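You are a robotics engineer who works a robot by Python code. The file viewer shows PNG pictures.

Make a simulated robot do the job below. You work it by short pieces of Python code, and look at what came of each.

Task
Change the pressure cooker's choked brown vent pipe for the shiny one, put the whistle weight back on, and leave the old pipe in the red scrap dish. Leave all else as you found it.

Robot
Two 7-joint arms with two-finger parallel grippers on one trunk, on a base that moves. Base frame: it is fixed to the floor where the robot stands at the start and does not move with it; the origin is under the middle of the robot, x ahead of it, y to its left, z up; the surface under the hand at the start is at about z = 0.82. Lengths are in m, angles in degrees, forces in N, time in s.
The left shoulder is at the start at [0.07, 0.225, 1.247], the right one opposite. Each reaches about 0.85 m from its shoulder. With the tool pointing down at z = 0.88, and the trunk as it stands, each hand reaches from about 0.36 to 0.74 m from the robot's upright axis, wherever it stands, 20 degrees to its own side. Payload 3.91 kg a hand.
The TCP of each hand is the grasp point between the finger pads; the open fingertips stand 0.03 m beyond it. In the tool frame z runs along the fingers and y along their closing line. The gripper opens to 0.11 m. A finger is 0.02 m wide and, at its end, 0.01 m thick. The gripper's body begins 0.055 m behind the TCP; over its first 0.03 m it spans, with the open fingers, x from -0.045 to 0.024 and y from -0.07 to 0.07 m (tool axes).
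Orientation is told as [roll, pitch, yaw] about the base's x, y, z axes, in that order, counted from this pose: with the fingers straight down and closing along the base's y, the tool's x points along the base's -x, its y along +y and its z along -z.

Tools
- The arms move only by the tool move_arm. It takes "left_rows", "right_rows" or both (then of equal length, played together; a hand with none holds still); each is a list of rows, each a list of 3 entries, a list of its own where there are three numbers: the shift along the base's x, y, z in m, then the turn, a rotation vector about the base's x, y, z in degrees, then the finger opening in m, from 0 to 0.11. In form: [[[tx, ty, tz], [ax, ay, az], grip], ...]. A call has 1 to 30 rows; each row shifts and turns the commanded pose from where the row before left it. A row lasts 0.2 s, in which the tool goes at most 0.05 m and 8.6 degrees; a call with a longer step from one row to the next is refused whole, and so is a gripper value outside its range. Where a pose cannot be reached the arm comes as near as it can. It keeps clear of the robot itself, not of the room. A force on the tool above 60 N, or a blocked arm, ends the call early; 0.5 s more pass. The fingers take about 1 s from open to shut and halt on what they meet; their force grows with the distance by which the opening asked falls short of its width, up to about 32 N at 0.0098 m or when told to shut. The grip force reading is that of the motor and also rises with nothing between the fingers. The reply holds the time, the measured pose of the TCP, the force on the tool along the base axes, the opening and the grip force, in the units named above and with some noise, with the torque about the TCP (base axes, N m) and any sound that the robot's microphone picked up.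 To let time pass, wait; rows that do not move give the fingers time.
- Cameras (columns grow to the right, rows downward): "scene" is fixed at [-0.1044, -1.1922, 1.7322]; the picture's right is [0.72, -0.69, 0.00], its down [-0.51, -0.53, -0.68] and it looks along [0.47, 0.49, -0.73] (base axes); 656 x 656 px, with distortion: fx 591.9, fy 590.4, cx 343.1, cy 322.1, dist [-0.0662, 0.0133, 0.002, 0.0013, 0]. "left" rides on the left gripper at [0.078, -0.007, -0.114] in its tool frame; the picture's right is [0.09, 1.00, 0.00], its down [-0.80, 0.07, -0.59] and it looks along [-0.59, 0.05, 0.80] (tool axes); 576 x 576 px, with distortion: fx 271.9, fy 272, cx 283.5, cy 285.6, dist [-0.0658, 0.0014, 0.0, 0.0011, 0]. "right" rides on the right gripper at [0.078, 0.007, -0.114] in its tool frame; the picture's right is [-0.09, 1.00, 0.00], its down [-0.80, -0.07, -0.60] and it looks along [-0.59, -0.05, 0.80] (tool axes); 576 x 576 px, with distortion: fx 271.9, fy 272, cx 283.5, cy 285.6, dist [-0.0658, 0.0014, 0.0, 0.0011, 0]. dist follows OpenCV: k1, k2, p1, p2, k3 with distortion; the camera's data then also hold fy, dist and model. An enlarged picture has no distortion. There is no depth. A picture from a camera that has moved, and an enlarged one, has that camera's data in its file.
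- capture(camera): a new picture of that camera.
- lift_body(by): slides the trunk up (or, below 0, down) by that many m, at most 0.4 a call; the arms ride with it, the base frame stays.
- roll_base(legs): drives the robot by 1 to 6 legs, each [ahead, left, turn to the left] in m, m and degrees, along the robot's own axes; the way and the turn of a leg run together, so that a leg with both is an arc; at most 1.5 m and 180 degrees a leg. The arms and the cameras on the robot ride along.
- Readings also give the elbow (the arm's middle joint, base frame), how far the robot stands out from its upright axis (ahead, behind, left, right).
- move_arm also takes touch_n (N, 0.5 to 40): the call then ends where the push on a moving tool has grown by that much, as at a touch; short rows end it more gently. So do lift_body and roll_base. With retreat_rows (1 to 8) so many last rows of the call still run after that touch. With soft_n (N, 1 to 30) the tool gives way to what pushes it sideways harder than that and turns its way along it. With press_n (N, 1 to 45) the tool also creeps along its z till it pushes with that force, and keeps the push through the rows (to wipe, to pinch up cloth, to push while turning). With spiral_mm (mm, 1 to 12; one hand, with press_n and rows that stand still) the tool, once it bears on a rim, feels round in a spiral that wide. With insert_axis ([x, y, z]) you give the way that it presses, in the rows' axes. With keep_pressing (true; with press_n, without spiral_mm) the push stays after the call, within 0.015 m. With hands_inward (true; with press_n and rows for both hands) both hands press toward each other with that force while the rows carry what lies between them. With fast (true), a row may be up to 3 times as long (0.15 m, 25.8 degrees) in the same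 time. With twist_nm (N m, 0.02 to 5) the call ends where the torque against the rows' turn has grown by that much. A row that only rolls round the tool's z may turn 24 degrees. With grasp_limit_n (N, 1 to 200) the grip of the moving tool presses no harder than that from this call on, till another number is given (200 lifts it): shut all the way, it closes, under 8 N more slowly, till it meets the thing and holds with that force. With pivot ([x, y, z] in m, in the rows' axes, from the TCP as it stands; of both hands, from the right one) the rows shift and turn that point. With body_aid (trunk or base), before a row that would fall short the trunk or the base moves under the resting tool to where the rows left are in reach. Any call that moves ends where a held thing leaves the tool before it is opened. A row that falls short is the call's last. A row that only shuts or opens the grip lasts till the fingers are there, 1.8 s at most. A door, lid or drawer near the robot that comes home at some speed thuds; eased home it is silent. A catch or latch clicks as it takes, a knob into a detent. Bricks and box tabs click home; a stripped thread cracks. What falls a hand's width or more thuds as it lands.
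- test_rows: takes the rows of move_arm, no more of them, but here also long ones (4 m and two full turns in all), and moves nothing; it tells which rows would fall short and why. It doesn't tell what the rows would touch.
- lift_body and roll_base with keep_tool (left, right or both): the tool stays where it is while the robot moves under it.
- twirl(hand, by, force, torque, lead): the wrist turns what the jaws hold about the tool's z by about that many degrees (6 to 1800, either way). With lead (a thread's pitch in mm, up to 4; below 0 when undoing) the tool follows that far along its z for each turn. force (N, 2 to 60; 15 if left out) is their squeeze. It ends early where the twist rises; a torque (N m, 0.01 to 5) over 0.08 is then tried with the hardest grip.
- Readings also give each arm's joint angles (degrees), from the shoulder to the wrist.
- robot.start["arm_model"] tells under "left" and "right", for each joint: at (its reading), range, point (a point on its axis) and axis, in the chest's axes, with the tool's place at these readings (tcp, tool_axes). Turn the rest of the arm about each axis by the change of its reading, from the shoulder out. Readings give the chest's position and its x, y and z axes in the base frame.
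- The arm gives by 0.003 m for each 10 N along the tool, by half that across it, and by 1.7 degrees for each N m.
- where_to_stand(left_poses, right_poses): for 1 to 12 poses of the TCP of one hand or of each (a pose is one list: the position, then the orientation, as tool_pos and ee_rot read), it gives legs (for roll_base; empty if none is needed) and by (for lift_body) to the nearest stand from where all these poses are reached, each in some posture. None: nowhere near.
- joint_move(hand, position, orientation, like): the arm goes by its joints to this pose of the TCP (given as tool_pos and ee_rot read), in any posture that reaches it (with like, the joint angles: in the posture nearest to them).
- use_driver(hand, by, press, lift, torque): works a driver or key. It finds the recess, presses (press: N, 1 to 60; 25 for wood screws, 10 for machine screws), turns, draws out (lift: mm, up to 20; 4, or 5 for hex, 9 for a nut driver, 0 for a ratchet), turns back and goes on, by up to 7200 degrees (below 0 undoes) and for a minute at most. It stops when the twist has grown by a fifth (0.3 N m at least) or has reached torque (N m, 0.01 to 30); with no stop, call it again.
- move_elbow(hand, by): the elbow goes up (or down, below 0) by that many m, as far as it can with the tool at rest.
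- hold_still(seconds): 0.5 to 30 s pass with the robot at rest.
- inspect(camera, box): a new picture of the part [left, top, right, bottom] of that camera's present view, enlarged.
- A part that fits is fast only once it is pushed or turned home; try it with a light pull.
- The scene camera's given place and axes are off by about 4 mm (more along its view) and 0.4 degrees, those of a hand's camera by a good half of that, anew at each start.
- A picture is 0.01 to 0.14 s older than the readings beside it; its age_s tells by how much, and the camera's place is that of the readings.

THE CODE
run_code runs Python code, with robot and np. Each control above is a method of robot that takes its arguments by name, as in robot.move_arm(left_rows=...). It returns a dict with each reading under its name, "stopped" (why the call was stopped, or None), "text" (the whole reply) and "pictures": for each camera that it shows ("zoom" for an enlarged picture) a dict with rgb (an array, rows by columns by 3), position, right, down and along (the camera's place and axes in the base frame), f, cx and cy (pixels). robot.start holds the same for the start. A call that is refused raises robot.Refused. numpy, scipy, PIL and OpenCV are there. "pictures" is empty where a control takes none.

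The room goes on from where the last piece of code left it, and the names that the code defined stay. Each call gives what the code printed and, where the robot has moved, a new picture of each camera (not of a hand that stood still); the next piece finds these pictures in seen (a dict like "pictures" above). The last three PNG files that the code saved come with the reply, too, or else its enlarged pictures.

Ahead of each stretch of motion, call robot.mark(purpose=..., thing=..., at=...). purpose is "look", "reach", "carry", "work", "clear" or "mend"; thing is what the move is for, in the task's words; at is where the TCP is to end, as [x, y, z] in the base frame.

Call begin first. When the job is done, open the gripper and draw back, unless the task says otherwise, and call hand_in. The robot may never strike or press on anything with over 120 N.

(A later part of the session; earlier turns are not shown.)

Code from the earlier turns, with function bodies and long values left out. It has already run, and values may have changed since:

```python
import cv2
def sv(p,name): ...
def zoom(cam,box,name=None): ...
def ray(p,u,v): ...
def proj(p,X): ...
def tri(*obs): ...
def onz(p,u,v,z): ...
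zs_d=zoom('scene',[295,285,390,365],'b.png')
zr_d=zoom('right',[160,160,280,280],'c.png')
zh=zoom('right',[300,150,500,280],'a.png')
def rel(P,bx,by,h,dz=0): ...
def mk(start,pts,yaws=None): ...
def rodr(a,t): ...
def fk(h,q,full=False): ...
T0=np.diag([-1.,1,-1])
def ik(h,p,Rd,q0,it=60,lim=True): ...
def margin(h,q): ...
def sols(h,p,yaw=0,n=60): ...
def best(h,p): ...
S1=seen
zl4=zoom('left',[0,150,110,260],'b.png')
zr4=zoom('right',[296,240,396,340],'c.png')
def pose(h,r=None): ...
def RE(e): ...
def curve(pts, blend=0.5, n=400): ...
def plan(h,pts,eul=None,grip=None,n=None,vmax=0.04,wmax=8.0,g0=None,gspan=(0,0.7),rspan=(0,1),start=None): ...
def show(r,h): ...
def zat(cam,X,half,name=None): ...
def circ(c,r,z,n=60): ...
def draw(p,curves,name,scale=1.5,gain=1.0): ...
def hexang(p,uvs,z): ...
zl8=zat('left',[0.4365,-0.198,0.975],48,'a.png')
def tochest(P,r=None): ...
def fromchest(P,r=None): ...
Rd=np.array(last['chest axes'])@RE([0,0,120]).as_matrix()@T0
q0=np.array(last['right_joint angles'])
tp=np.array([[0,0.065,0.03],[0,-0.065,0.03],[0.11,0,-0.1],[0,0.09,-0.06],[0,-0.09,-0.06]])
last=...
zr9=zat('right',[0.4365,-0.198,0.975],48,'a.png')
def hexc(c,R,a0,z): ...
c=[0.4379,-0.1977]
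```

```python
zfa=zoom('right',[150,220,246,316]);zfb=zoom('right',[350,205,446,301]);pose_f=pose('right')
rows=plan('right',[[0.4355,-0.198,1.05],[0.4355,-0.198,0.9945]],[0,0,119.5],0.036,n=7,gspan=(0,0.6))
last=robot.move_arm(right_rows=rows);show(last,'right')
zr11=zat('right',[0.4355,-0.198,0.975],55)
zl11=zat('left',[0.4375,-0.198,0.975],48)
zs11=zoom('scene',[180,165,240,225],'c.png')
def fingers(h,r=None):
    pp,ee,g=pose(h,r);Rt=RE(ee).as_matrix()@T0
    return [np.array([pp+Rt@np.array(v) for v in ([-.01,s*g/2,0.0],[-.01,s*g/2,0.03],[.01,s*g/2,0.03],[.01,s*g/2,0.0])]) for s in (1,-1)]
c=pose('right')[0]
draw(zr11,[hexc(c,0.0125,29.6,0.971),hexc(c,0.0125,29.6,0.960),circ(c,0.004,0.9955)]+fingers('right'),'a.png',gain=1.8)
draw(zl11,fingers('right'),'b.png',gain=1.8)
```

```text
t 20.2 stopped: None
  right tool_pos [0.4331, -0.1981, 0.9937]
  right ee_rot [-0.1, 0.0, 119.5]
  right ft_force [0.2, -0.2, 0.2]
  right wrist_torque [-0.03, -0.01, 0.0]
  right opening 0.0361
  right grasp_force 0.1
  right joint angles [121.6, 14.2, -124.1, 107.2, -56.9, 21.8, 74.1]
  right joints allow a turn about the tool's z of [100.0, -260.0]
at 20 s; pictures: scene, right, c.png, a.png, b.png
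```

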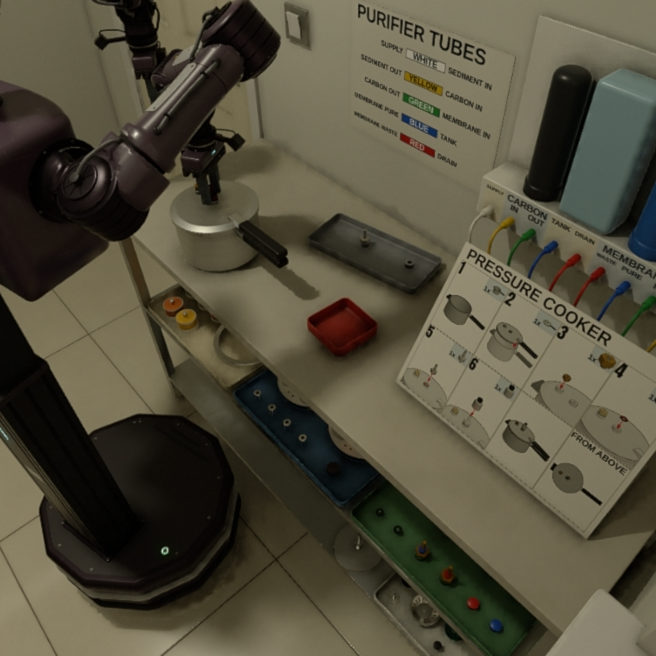

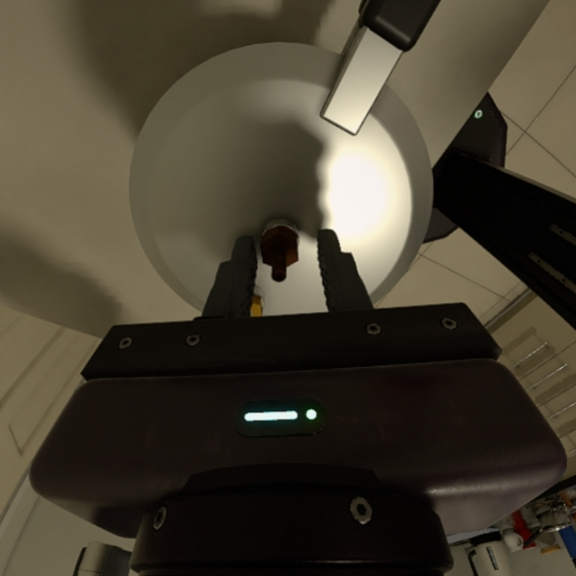

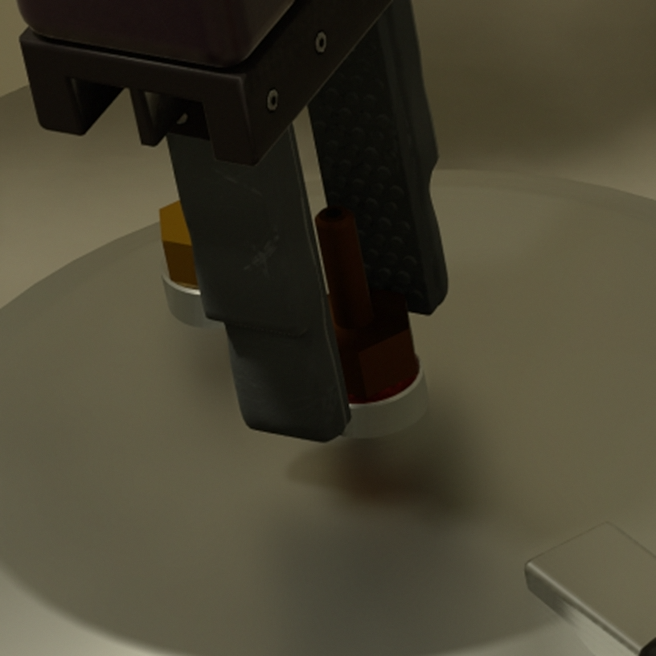

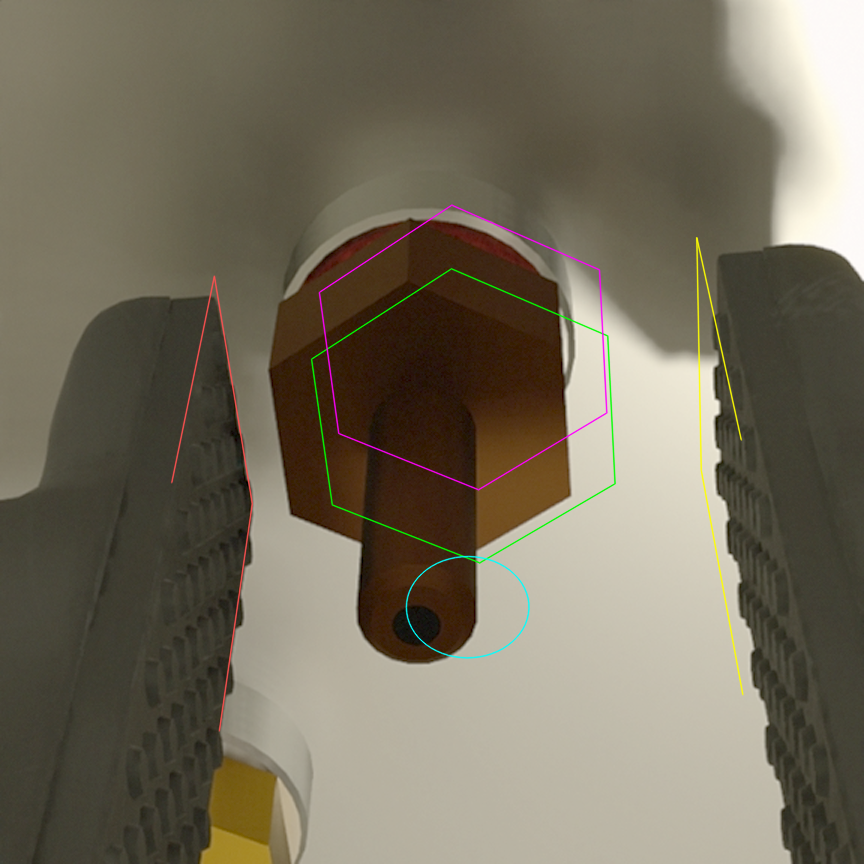

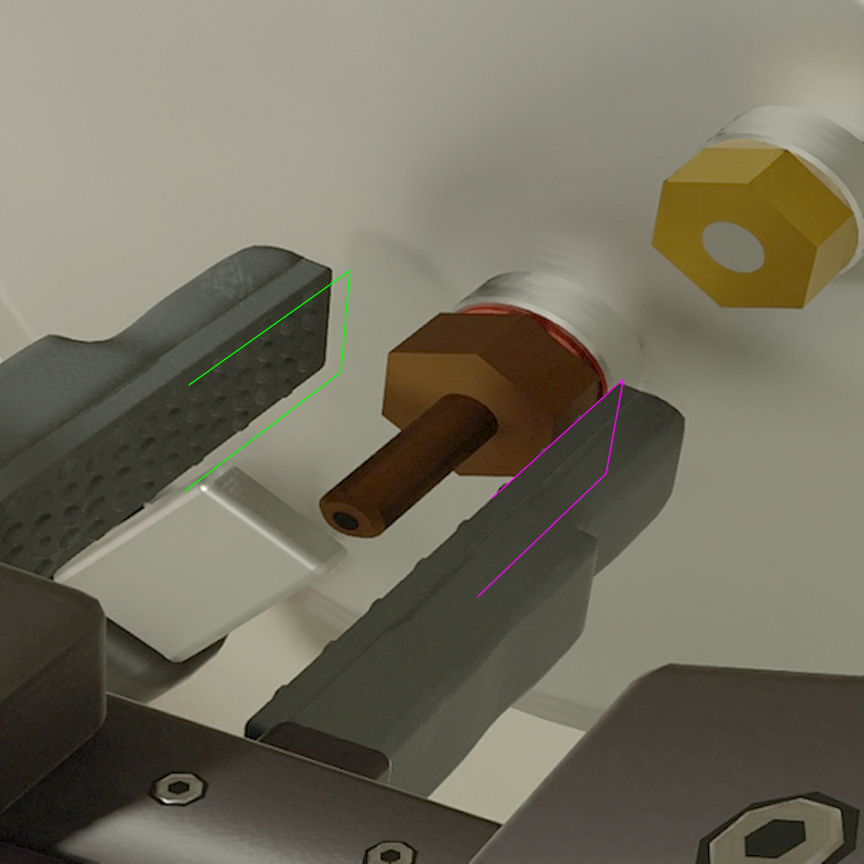

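```python
def s_(p,u,v,k=1.5): return (p,(u+0.5)/k-0.5,(v+0.5)/k-0.5)
Ap=tri(s_(zr11,718,255),s_(zl11,325,369));Am=tri(s_(zr11,718,490),s_(zl11,331,268));Bm=tri(s_(zr11,249,530),s_(zl11,630,383))
H=tri(s_(zr11,420,432.5),s_(zl11,467,414));Tp=tri(s_(zr11,416,625),s_(zl11,345,520))
print(Ap,Am,Bm,H,Tp,sep='\n')
pp,ee,g=pose('right');Rt=RE(ee).as_matrix()@T0
for n_,X in (('Ap',Ap),('Am',Am),('Bm',Bm),('H',H),('tip',Tp)): print(n_,(Rt.T@(X[0]-pp)).round(4))
zt=(Ap[0][2]+Am[0][2]+Bm[0][2])/3
Q=np.array([onz(*s_(zr11,u,v),zt) for u,v in ((718,255),(718,490),(249,530),(212,297))])
print((Q-pp)@Rt, Q.mean(0))
Hc=onz(*s_(zr11,420,432.5),H[0][2]);print(Hc,Hc-Q.mean(0),(Hc-Q.mean(0))@Rt,(Hc-pp)@Rt)
print(zr11['position'],Rt.T@(zr11['position']-pp))
```

```text
(array([ 0.4208, -0.2156,  0.9651]), [0.0001, 0.0001])
(array([ 0.411 , -0.1981,  0.9655]), [0.0, 0.0])
(array([ 0.4441, -0.1788,  0.9652]), [0.0007, 0.0007])
(array([ 0.4358, -0.1964,  0.972 ]), [0.0002, 0.0002])
(array([ 0.436 , -0.1966,  0.9973]), [0.0001, 0.0001])
Ap [0.0092 0.0194 0.0286]
Am [-0.0109  0.0193  0.0282]
Bm [-0.0114 -0.019   0.0285]
H [-0.0002 -0.0031  0.0217]
tip [ 0.0001 -0.0033 -0.0036]
[[ 0.0091  0.0195  0.0284]
 [-0.0111  0.0192  0.0284]
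 [-0.0116 -0.0184  0.0284]
 [ 0.009  -0.0182  0.0284]] [ 0.4321 -0.1973  0.9653]
[ 0.4361 -0.1964  0.972 ] [0.004  0.0009 0.0067] [ 0.0012 -0.0039 -0.0067] [-0.     -0.0034  0.0217]
[ 0.4662 -0.2686  1.1096] [ 0.0777  0.0057 -0.1159]
at 20 s; pictures: none, as the robot has not moved
```

```python
last=robot.move_arm(right_rows=[[[0.0019,0.0005,-0.0006],[0,0,0],0.033],[[0.0019,0.0005,-0.0006],[0,0,0],0.030]]);show(last,'right')
RBOX=[232,195,342,305]
zr12=zoom('right',RBOX)
zl12=zat('left',[0.4375,-0.198,0.975],48)
OFF=np.array([-0.0009,0.0005,0])   # fingers' centre as the right camera sees it, tool axes
def axis_pt(r=None):
    pp,ee,g=pose('right',r);Rt=RE(ee).as_matrix()@T0;return pp+Rt@(OFF+[0,0,0.022])
c=axis_pt()
draw(zr12,[hexc(c,0.0126,29.6,0.972),hexc(c,0.0126,29.6,0.961),circ(c,0.004,0.9962)]+fingers('right'),'a.png',gain=1.8)
draw(zl12,fingers('right'),'b.png',gain=1.8)
```

```text
t 21.3 stopped: None
  right tool_pos [0.4387, -0.1973, 0.9919]
  right ee_rot [0.0, 0.0, 119.5]
  right ft_force [-0.6, 0.2, 0.2]
  right wrist_torque [-0.02, 0.01, 0.0]
  right opening 0.0303
  right grasp_force 0.0
  right joint angles [121.3, 13.9, -124.4, 106.0, -56.8, 22.0, 73.4]
  right joints allow a turn about the tool's z of [110.0, -260.0]
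at 21 s; pictures: scene, right, a.png, b.png
```

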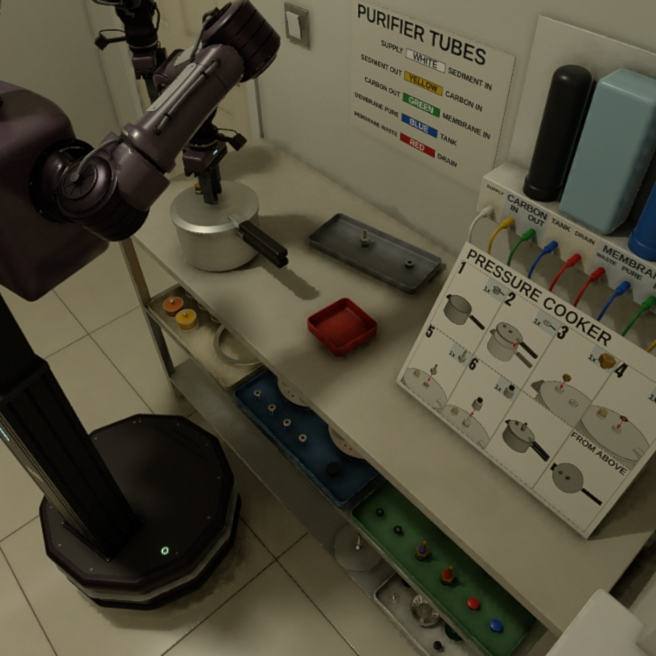

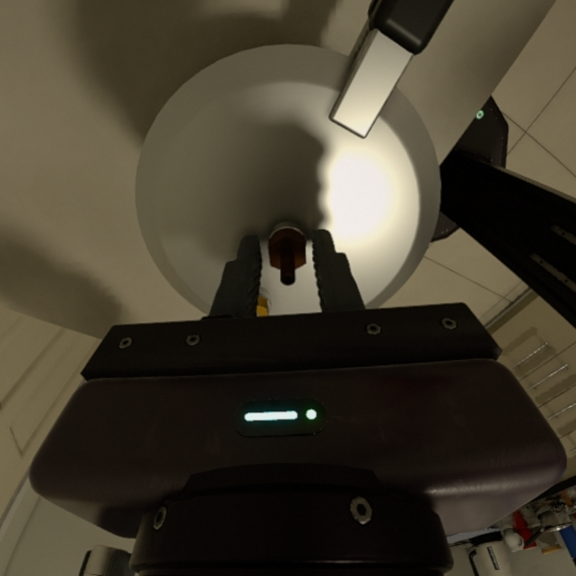

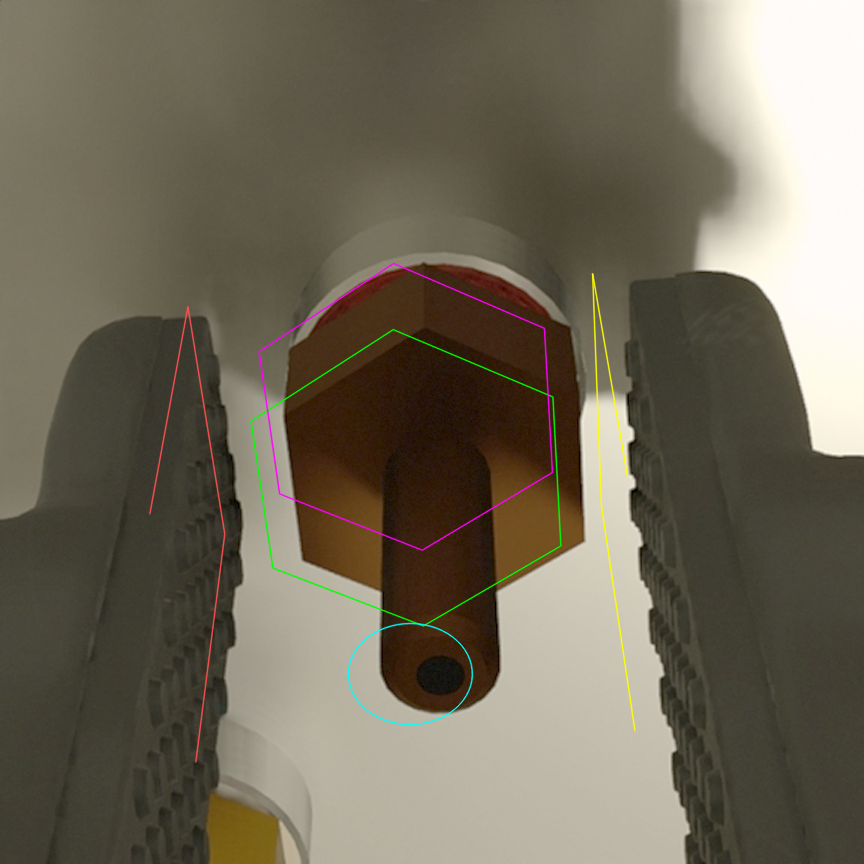

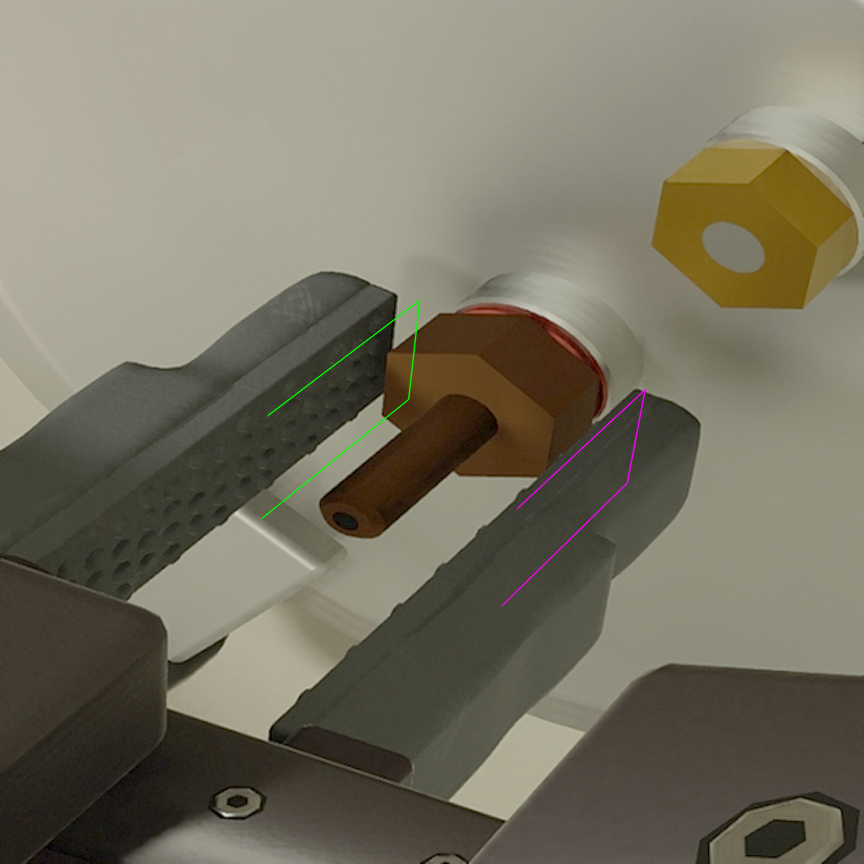

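```python
def camR(p): 
    M=np.array([p['right'],p['down'],p['along']]).T;U,_,V=np.linalg.svd(M);return U@V
TIPC=camR(zr11).T@(Q.mean(0)-zr11['position'])   # fingertips' centre in the right camera's axes
def tipc(p): return p['position']+camR(p)@TIPC
print('tips',tipc(zr12),'hex',onz(*s_(zr12,434,476),0.972))
robot.mark(purpose='work',thing='choked brown vent pipe',at=[0.437,-0.197,0.992])
last=robot.move_arm(right_rows=[[[0,0,0],[0,0,0],0.0]],grasp_limit_n=200);show(last,'right')
last=robot.move_arm(right_rows=[[[0,0,0],[0,0,5],0.0]]*3,twist_nm=0.8);show(last,'right')
print(last['left_opening'],last['left_grasp_force'])
zr13=zoom('right',RBOX,'a.png');zl13=zat('left',[0.4375,-0.198,0.975],48,'b.png');zs13=zoom('scene',[160,160,300,300],'c.png')
print('tips',tipc(zr13))
```

```text
tips [ 0.4368 -0.1976  0.9631] hex [ 0.4364 -0.1982  0.972 ]
t 22.0 stopped: None
  right tool_pos [0.4383, -0.1975, 0.9922]
  right ee_rot [0.2, -0.1, 119.6]
  right ft_force [-1.9, -0.6, 0.7]
  right wrist_torque [-0.04, 0.07, 0.02]
  right opening 0.0237
  right grasp_force 32.0
  right joint angles [121.3, 13.8, -124.4, 105.8, -56.9, 22.4, 73.3]
  left_mean force [-0.01, 0.1, -1.25]
  right_mean force [-0.84, -0.59, 0.26]
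  right joints allow a turn about the tool's z of [110.0, -260.0]
t 23.0 stopped: None
  right tool_pos [0.4386, -0.1976, 0.9923]
  right ee_rot [0.1, -0.3, 134.1]
  right ft_force [-3.5, -0.4, 2.0]
  right wrist_torque [0.02, 0.02, -0.15]
  right opening 0.0237
  right grasp_force 32.0
  right joint angles [123.0, 12.8, -126.9, 106.2, -53.7, 23.4, 59.7]
  right joints allow a turn about the tool's z of [120.0, -240.0]
0.028 17.3
tips [ 0.4364 -0.1982  0.9626]
at 23 s; pictures: scene, right, a.png, b.png, c.png
```

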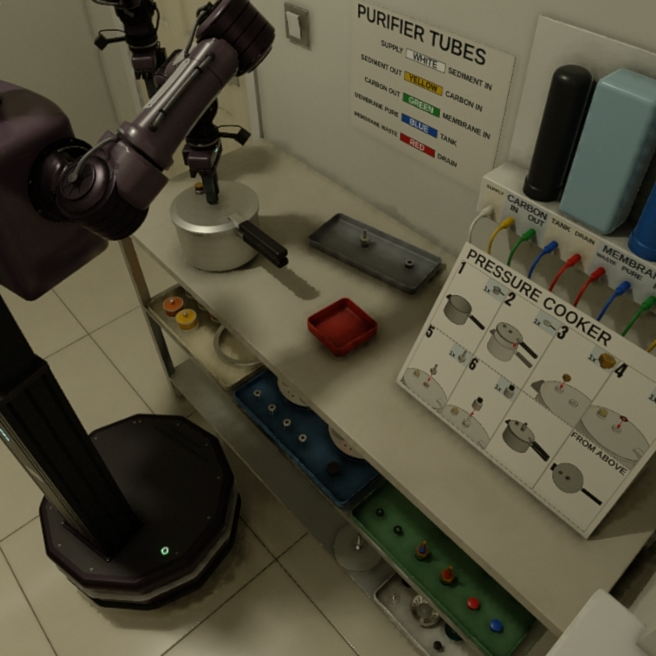

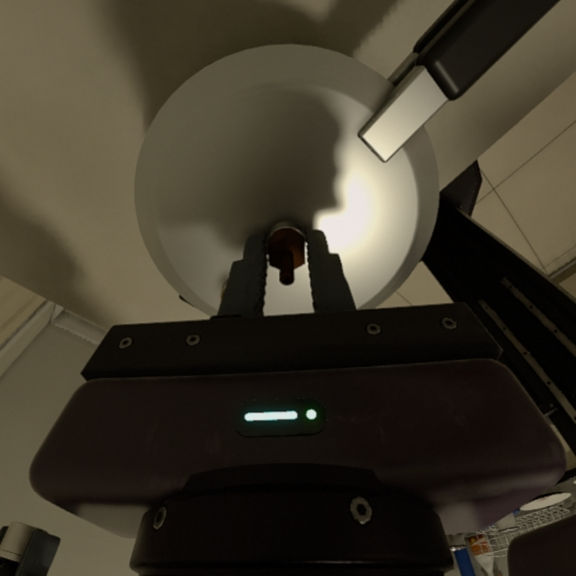

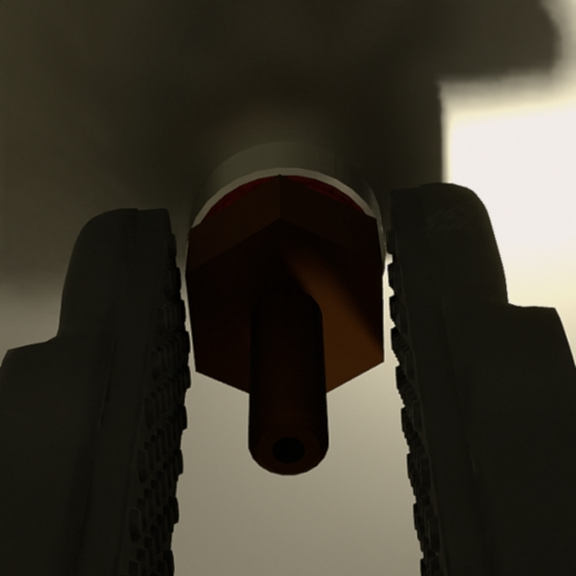

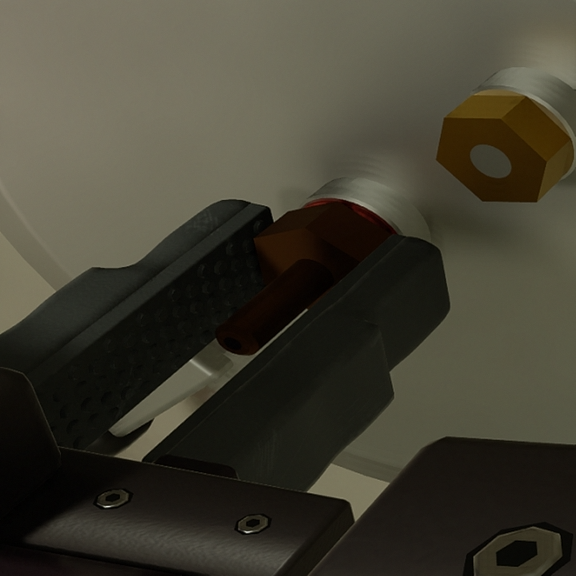

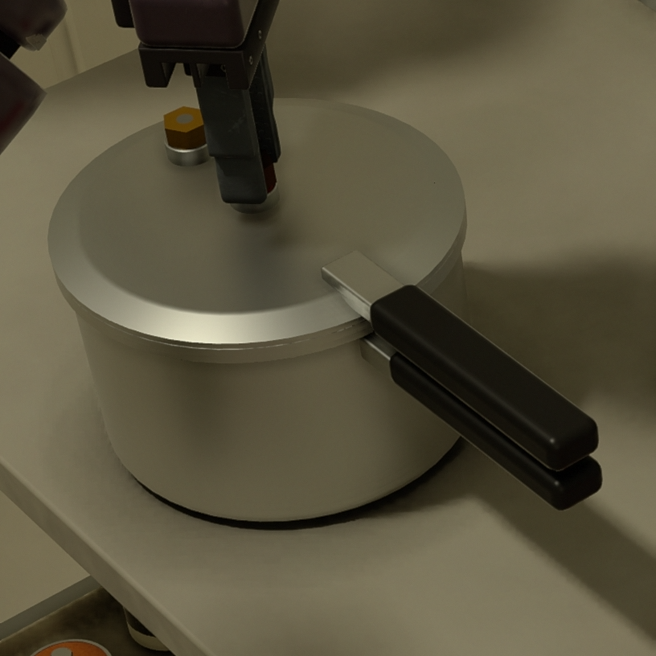

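```python
robot.mark(purpose='work',thing='choked brown vent pipe',at=[0.437,-0.197,0.996])
last=robot.twirl(hand='right',by=-720,force=25,lead=-1.5);show(last,'right')
print([l for l in last['text'].split('\n') if not l.startswith(('left_','right_','chest'))])
zr14=zoom('right',RBOX,'a.png');zl14=zat('left',[0.4375,-0.198,0.975],48,'b.png');zs14=zoom('scene',[160,160,300,300],'c.png')
print('tips',tipc(zr14))
```

```text
t 50.3 stopped: None
  right tool_pos [0.4387, -0.1953, 0.9978]
  right ee_rot [-0.4, 0.5, -45.3]
  right ft_force [-0.3, 0.9, 0.4]
  right wrist_torque [-0.02, -0.01, -0.02]
  right opening 0.0376
  right grasp_force 0.0
  right joint angles [118.5, 15.5, -120.6, 104.9, -61.4, 21.2, -123.9]
  left_mean force [-0.04, 0.12, -0.87]
  right_mean force [-1.16, -0.35, -2.96]
  fingers rolled -720.0
  strokes 5
['t: 50.3', 'trunk travel left (down, up): [-0.743, 0.197]', 'robot x, y, heading: [-0.0016, -0.2595, 13.4]', 'stands out: [0.6, 0.265, 0.428, 0.356]', 'fingers rolled: -720.0', 'strokes: 5']
tips [ 0.4391 -0.1957  0.9705]
at 50 s; pictures: scene, right, a.png, b.png, c.png
```

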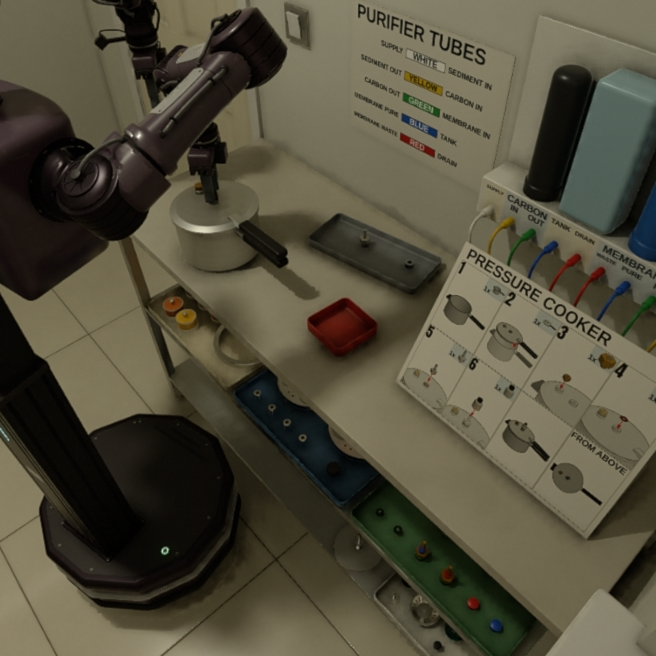

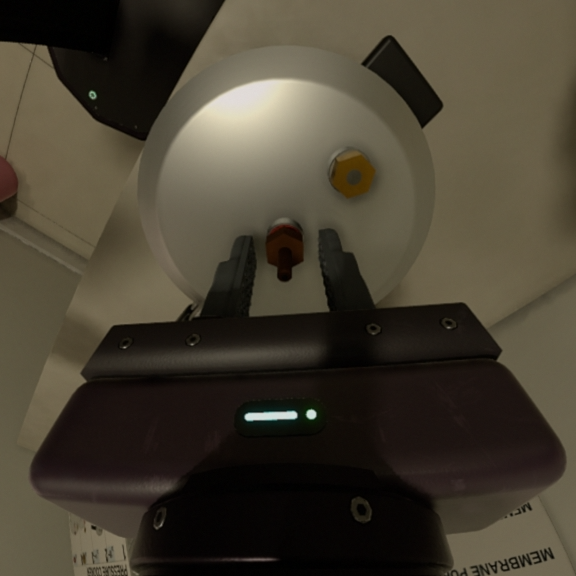

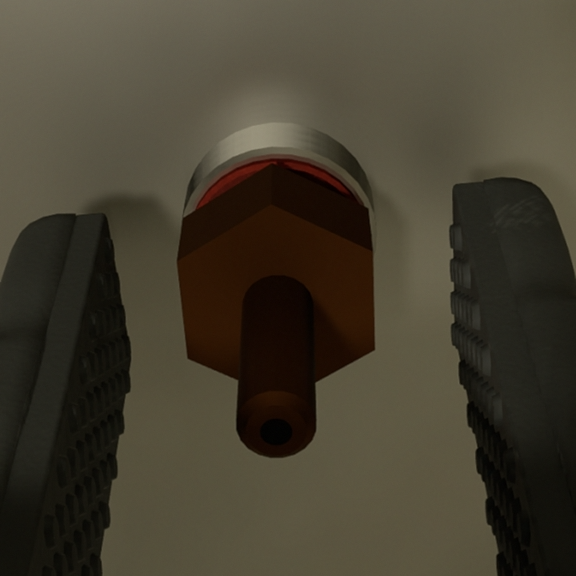

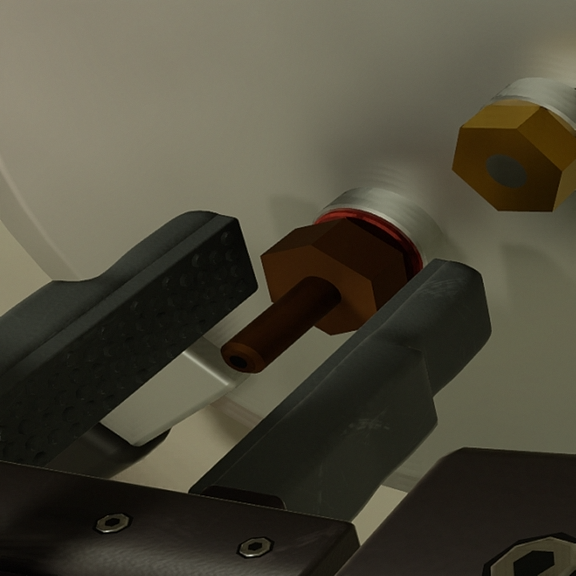

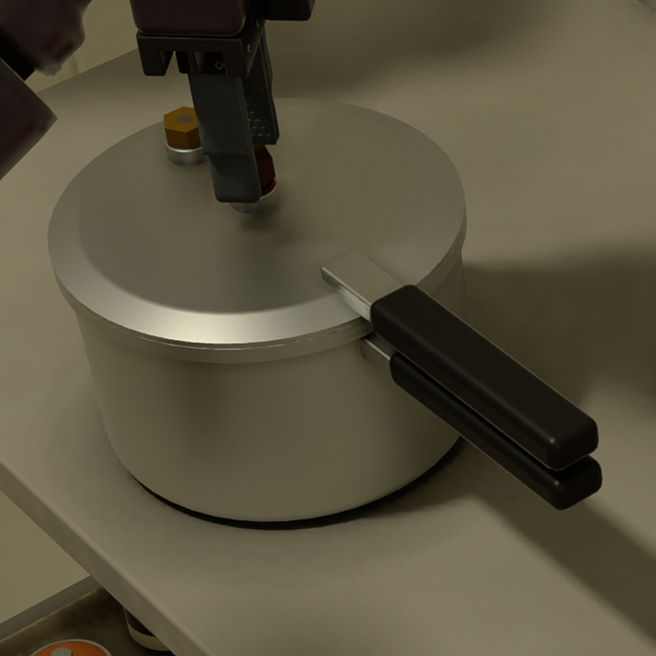

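```python
H=tri((zr14,276,305),(zl14,321,292));Tp=tri((zr14,276,431),(zl14,238,362));Br=tri((seen['right'],353.5,177.5),(zl14,507,170))
B1=tri((zr14,106,214),(zl14,237,219));B2=tri((zr14,126,368),(zl14,258,286));A1=tri((zr14,453,185),(zl14,436,260))
print(H,Tp,Br,B1,B2,A1,sep='\n')
zt=(B1[0][2]+B2[0][2]+A1[0][2])/3
Q2=np.array([onz(zr14,u,v,zt) for u,v in ((106,214),(126,368),(453,185),(455,341))]);print(Q2.mean(0),onz(zr14,276,305,H[0][2]))
print(camR(zr14).T@(Q2.mean(0)-zr14['position']),TIPC)
pp,ee,g=pose('right');Rt=RE(ee).as_matrix()@T0;print(Rt.T@(zr14['position']-pp));print(Rt.T@camR(zr14))
```

```text
(array([ 0.4392, -0.1975,  0.9729]), [0.0004, 0.0004])
(array([ 0.4391, -0.1973,  0.9985]), [0.0006, 0.0006])
(array([ 0.4397, -0.1417,  0.9676]), [0.0005, 0.0005])
(array([ 0.419 , -0.204 ,  0.9659]), [0.0004, 0.0004])
(array([ 0.4329, -0.2201,  0.9636]), [0.0013, 0.0013])
(array([ 0.447 , -0.1755,  0.9664]), [0.0004, 0.0004])
[ 0.4409 -0.1978  0.9653] [ 0.4396 -0.1977  0.9729]
[ 0.0017 -0.0233  0.1687] [ 0.0016 -0.0224  0.163 ]
[ 0.078   0.0056 -0.117 ]
[[-0.0879 -0.8004 -0.593 ]
 [ 0.9961 -0.0706 -0.0523]
 [-0.     -0.5953  0.8035]]
at 50 s; pictures: none, as the robot has not moved
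```

```python
robot.mark(purpose='work',thing='choked brown vent pipe',at=[0.438,-0.197,1.003])
last=robot.twirl(hand='right',by=-1080,force=25,lead=-1.4);show(last,'right')
print([l for l in last['text'].split('\n') if not l.startswith(('left_','right_','chest'))])
zr15=zoom('right',RBOX,'a.png');zl15=zat('left',[0.4375,-0.198,0.975],48,'b.png');zs15=zoom('scene',[180,165,240,225],'c.png')
print('tips',tipc(zr15))
```

```text
t 81.9 stopped: it has come off its thread and is still held
  right tool_pos [0.4368, -0.196, 1.0045]
  right ee_rot [-0.4, 0.3, -4.6]
  right ft_force [-0.1, 0.5, -0.1]
  right wrist_torque [0.01, -0.03, -0.01]
  right opening 0.0234
  right grasp_force 22.9
  right joint angles [114.5, 17.4, -114.5, 104.0, -68.5, 18.8, -166.9]
  fingers rolled -760.0
  strokes 5
['t: 81.9', 'trunk travel left (down, up): [-0.743, 0.197]', 'robot x, y, heading: [-0.0016, -0.2594, 13.4]', 'stands out: [0.6, 0.265, 0.428, 0.364]', 'fingers rolled: -760.0', 'strokes: 5', 'stopped: it has come off its thread and is still held']
tips [ 0.4389 -0.1954  0.976 ]
at 82 s; pictures: scene, right, a.png, b.png, c.png
```

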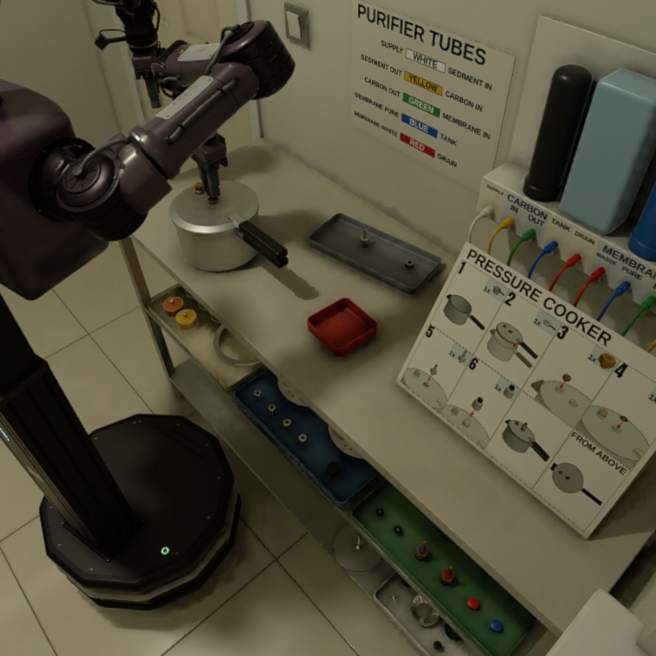

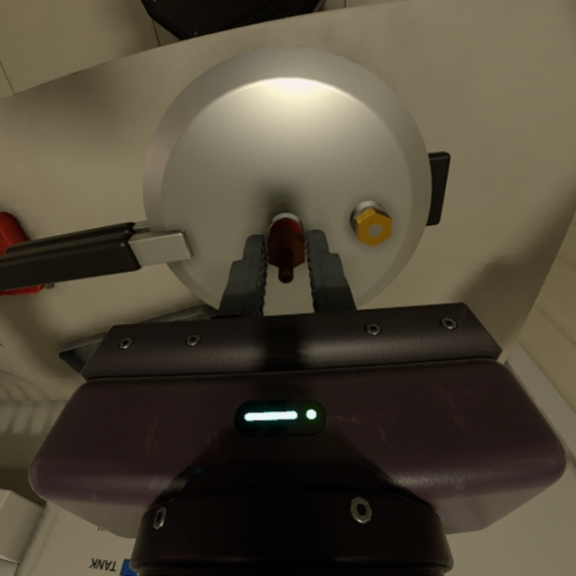

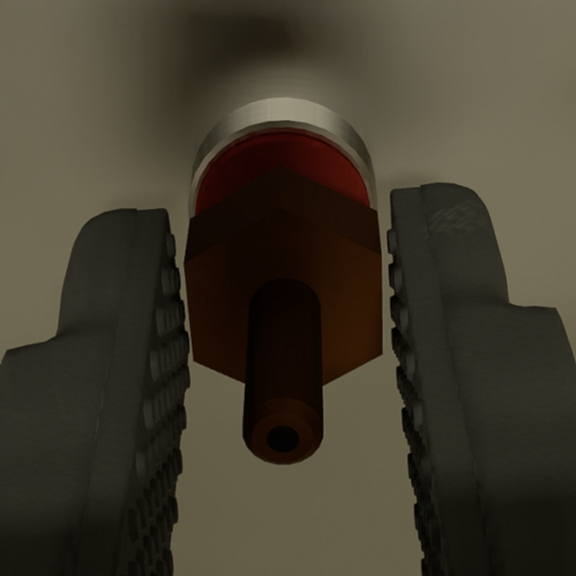

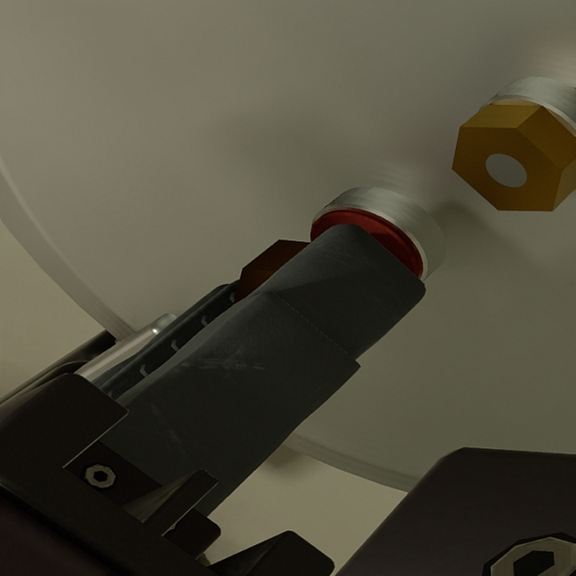

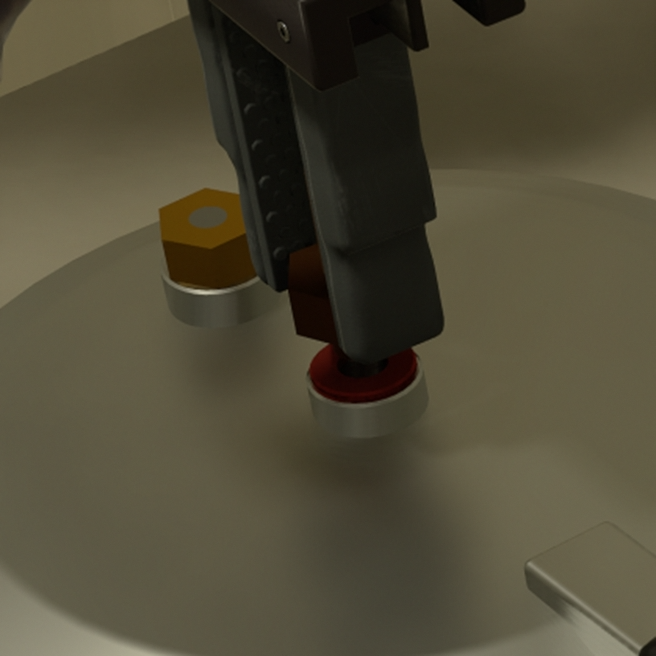

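```python
OFFpose=pose('right');OFFtip=tipc(zr15)
print('handle end',tri((zh,66,328),(zs14,577,432)))
hexang(zr4,[(453,290),(489,277),(519,292),(512,323)],0.850)
hexang(zl4,[(386,299),(410,287),(440,305),(450,335)],0.850)
print('dish',[onz(S1['right'],u,v,0.845) for u,v in ((293,95),(376,113),(346,195),(276,180))])
print('floor',tri((zs_d,352,208),(zr_d,450,398)))
rows=plan('right',[[0.4368,-0.196,1.06],[0.458,-0.595,1.05],[0.458,-0.595,0.885]],[0,0,-90],0.0,g0=0.0,rspan=(0.15,0.85))
print(len(rows),robot.test_rows(right_rows=rows+[[[0,0,-0.03],[0,0,0],0]])['text'])
zc=zoom('scene',[150,90,270,210],'a.png')
sv({'rgb':cv2.resize(robot.start['pictures']['scene']['rgb'][100:250,170:320],None,fx=4,fy=4,interpolation=cv2.INTER_CUBIC)},'b.png')
```

```text
handle end (array([ 0.4381, -0.4435,  0.9557]), [0.0048, 0.0048])
edge 0.0116 normal mod 60 35.2
edge 0.0126 normal mod 60 39.6
edge 0.0128 normal mod 60 40.8
centre [ 0.6804 -0.4306  0.85  ] diag 0.02584143958838206 normal 36.5
edge 0.0127 normal mod 60 40.2
edge 0.0112 normal mod 60 38.5
edge 0.0123 normal mod 60 40.8
centre [ 0.68   -0.4308  0.85  ] diag 0.023785709995709642 normal 40.3
dish [array([ 0.4028, -0.6413,  0.845 ]), array([ 0.4055, -0.5336,  0.845 ]), array([ 0.5148, -0.5432,  0.845 ]), array([ 0.5087, -0.6483,  0.845 ])]
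floor (array([ 0.5164, -0.5504,  0.8195]), [0.0014, 0.0014])
22 right hand would fall short: row 14, 15 (row 14: joint 3, 5 at its end (1 is at the shoulder); short by 0.023 m and 5.0 degrees; another posture of the arm reaches the last pose; with body_aid the robot looks for a place from which the rows are in reach)
at 82 s; pictures: scene, a.png, b.png
```

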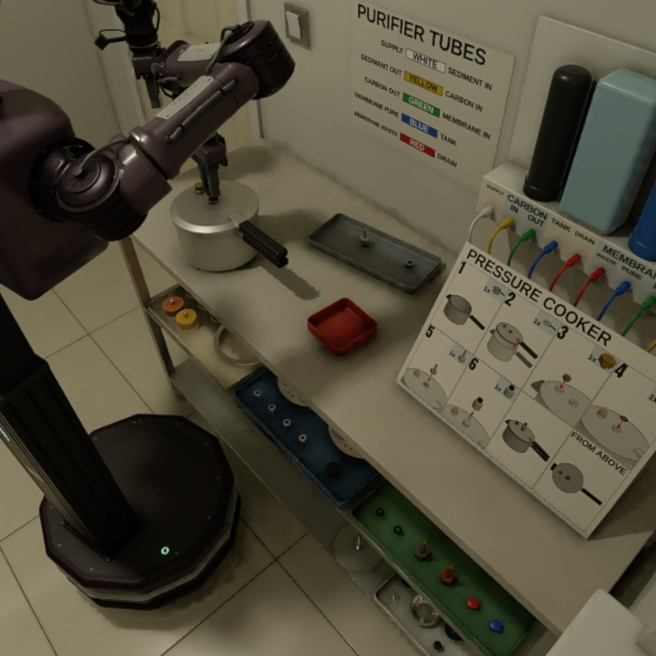

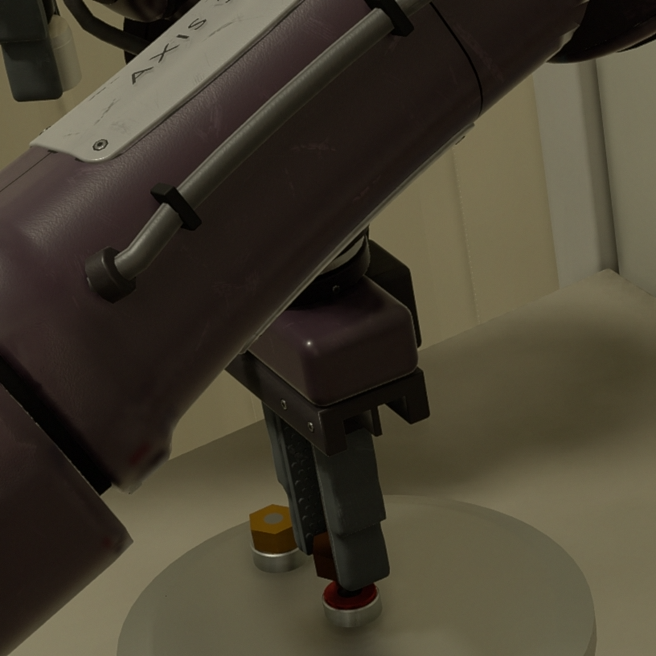

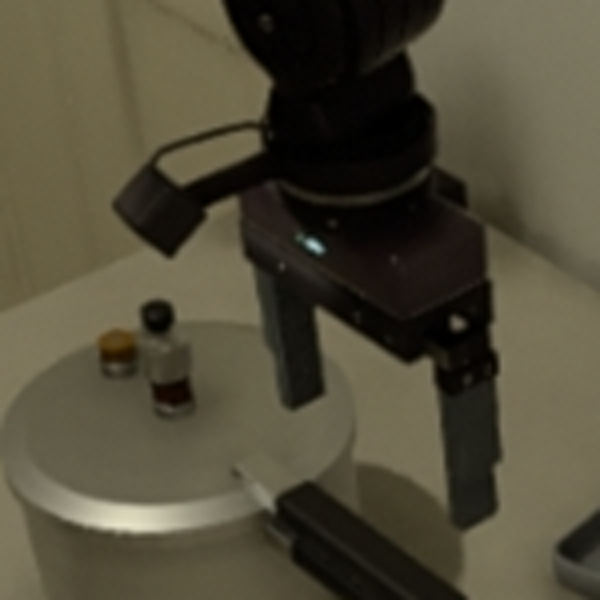

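```python
up=[[[0,0,0.004],[0,0,0],0.0],[[0,0,0.008],[0,0,0],0.0]]
p0,e0,g0=pose('right')
rows=up+plan('right',[[0.4368,-0.196,1.045],[0.50,-0.42,1.035],[0.463,-0.593,0.98],[0.461,-0.593,0.878]],[0,0,-110],0.0,g0=0.0,rspan=(0.05,0.9),start=(p0+[0,0,0.012],e0,g0))
t=robot.test_rows(right_rows=rows+[[[0,0,-0.02],[0,0,0],0]])['text'];print(len(rows),t)
if t.startswith('every'):
    robot.mark(purpose='carry',thing='old vent pipe to the red scrap dish',at=[0.461,-0.593,0.864])
    last=robot.move_arm(right_rows=rows);show(last,'right')
    zr16=zoom('right',[190,150,390,350],'a.png');zl16=zat('left',[0.4375,-0.198,0.975],48,'b.png');zs16=zoom('scene',[295,270,390,365],'c.png')
```

```text
25 every row is in reach
t 88.0 stopped: None
  right tool_pos [0.4625, -0.5927, 0.8758]
  right ee_rot [0.1, 0.1, -109.8]
  right ft_force [-0.2, 0.1, 0.2]
  right wrist_torque [-0.03, 0.03, -0.01]
  right opening 0.0236
  right grasp_force 31.2
  right joint angles [103.2, 84.0, -124.7, 106.4, -68.6, -4.8, -125.8]
  right joints allow a turn about the tool's z of [290.0, -40.0]
at 88 s; pictures: scene, right, a.png, b.png, c.png
```

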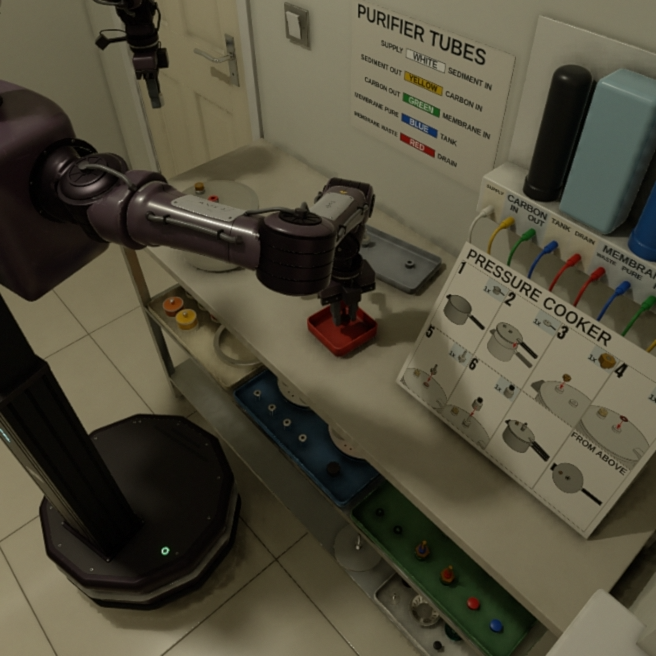

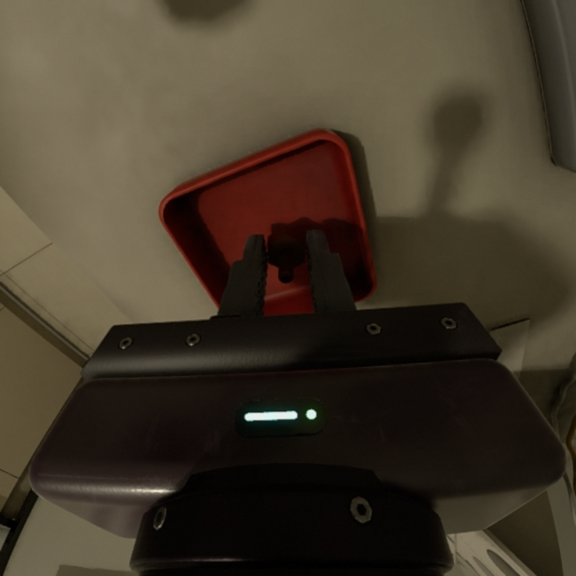

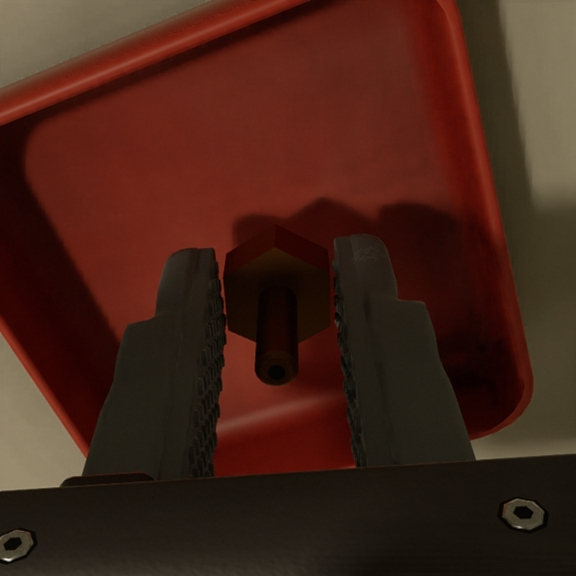

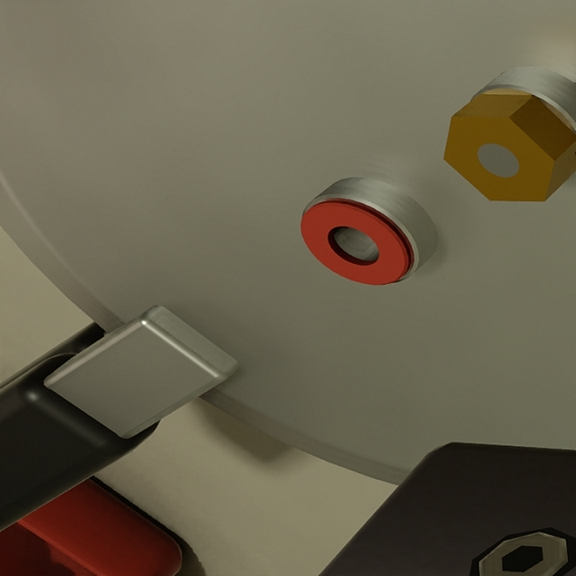

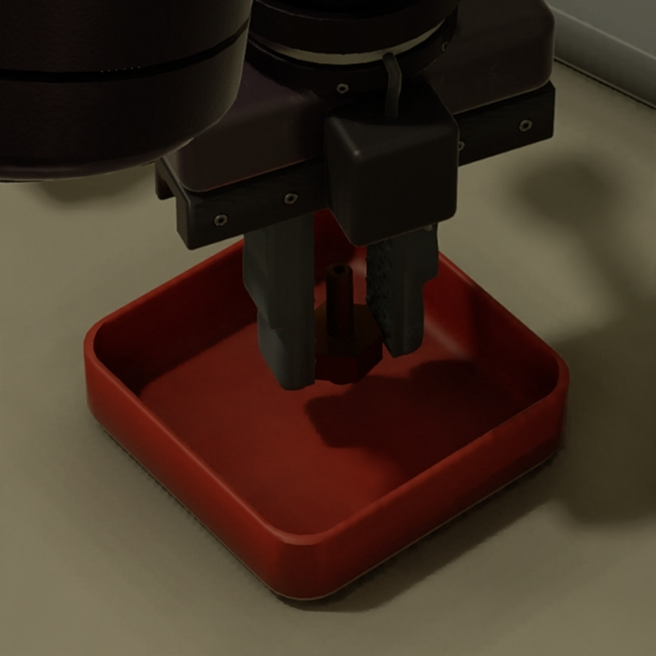

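```python
last=robot.move_arm(right_rows=[[[0,0,-0.003],[0,0,0],0.0]]*2+[[[0,0,-0.002],[0,0,0],0.0]]*6,touch_n=2.5);show(last,'right')
if last['stopped']:
    robot.mark(purpose='clear',thing='old vent pipe',at=[0.461,-0.593,0.93])
    last=robot.move_arm(right_rows=[[[0,0,0],[0,0,0],0.04]]);show(last,'right')
zs17=zoom('scene',[295,270,390,365],'c.png')
rows=plan('right',[[0.463,-0.592,0.945],[0.6805,-0.4308,0.945],[0.6805,-0.4308,0.915]],[0,0,-110.5],0.036)
print(len(rows),robot.test_rows(right_rows=rows+[[[0,0,-0.047],[0,0,0],0.036]])['text'])
```

```text
t 89.9 stopped: stopped in row 7 (right hand): the force on the tool changed by as much as was asked; the commanded pose now lies on the row's line, as far along as the tool got
  right tool_pos [0.4633, -0.5926, 0.8647]
  right ee_rot [0.0, 0.1, -109.8]
  right ft_force [0.3, 1.1, -0.2]
  right wrist_torque [0.02, 0.04, 0.02]
  right opening 0.0236
  right grasp_force 31.0
  right joint angles [101.4, 82.9, -125.3, 105.3, -66.1, -4.9, -125.9]
  right joints allow a turn about the tool's z of [290.0, -40.0]
  stopped in row 7 (right hand) the force on the tool changed by as much as was asked; the commanded pose now lies on the row's line, as far along as the tool got
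t 90.5 stopped: None
  right tool_pos [0.4632, -0.5949, 0.8659]
  right ee_rot [-0.2, 0.1, -109.9]
  right ft_force [0.3, -0.6, -0.4]
  right wrist_torque [-0.01, -0.01, -0.01]
  right opening 0.0404
  right grasp_force 0.1
  right joint angles [101.4, 83.0, -125.3, 105.2, -66.2, -4.8, -126.0]
  left_mean force [-0.14, 0.16, -0.91]
  right_mean force [-0.16, -0.22, 0.21]
  right joints allow a turn about the tool's z of [290.0, -40.0]
13 every row is in reach
at 90 s; pictures: scene, right, c.png
```

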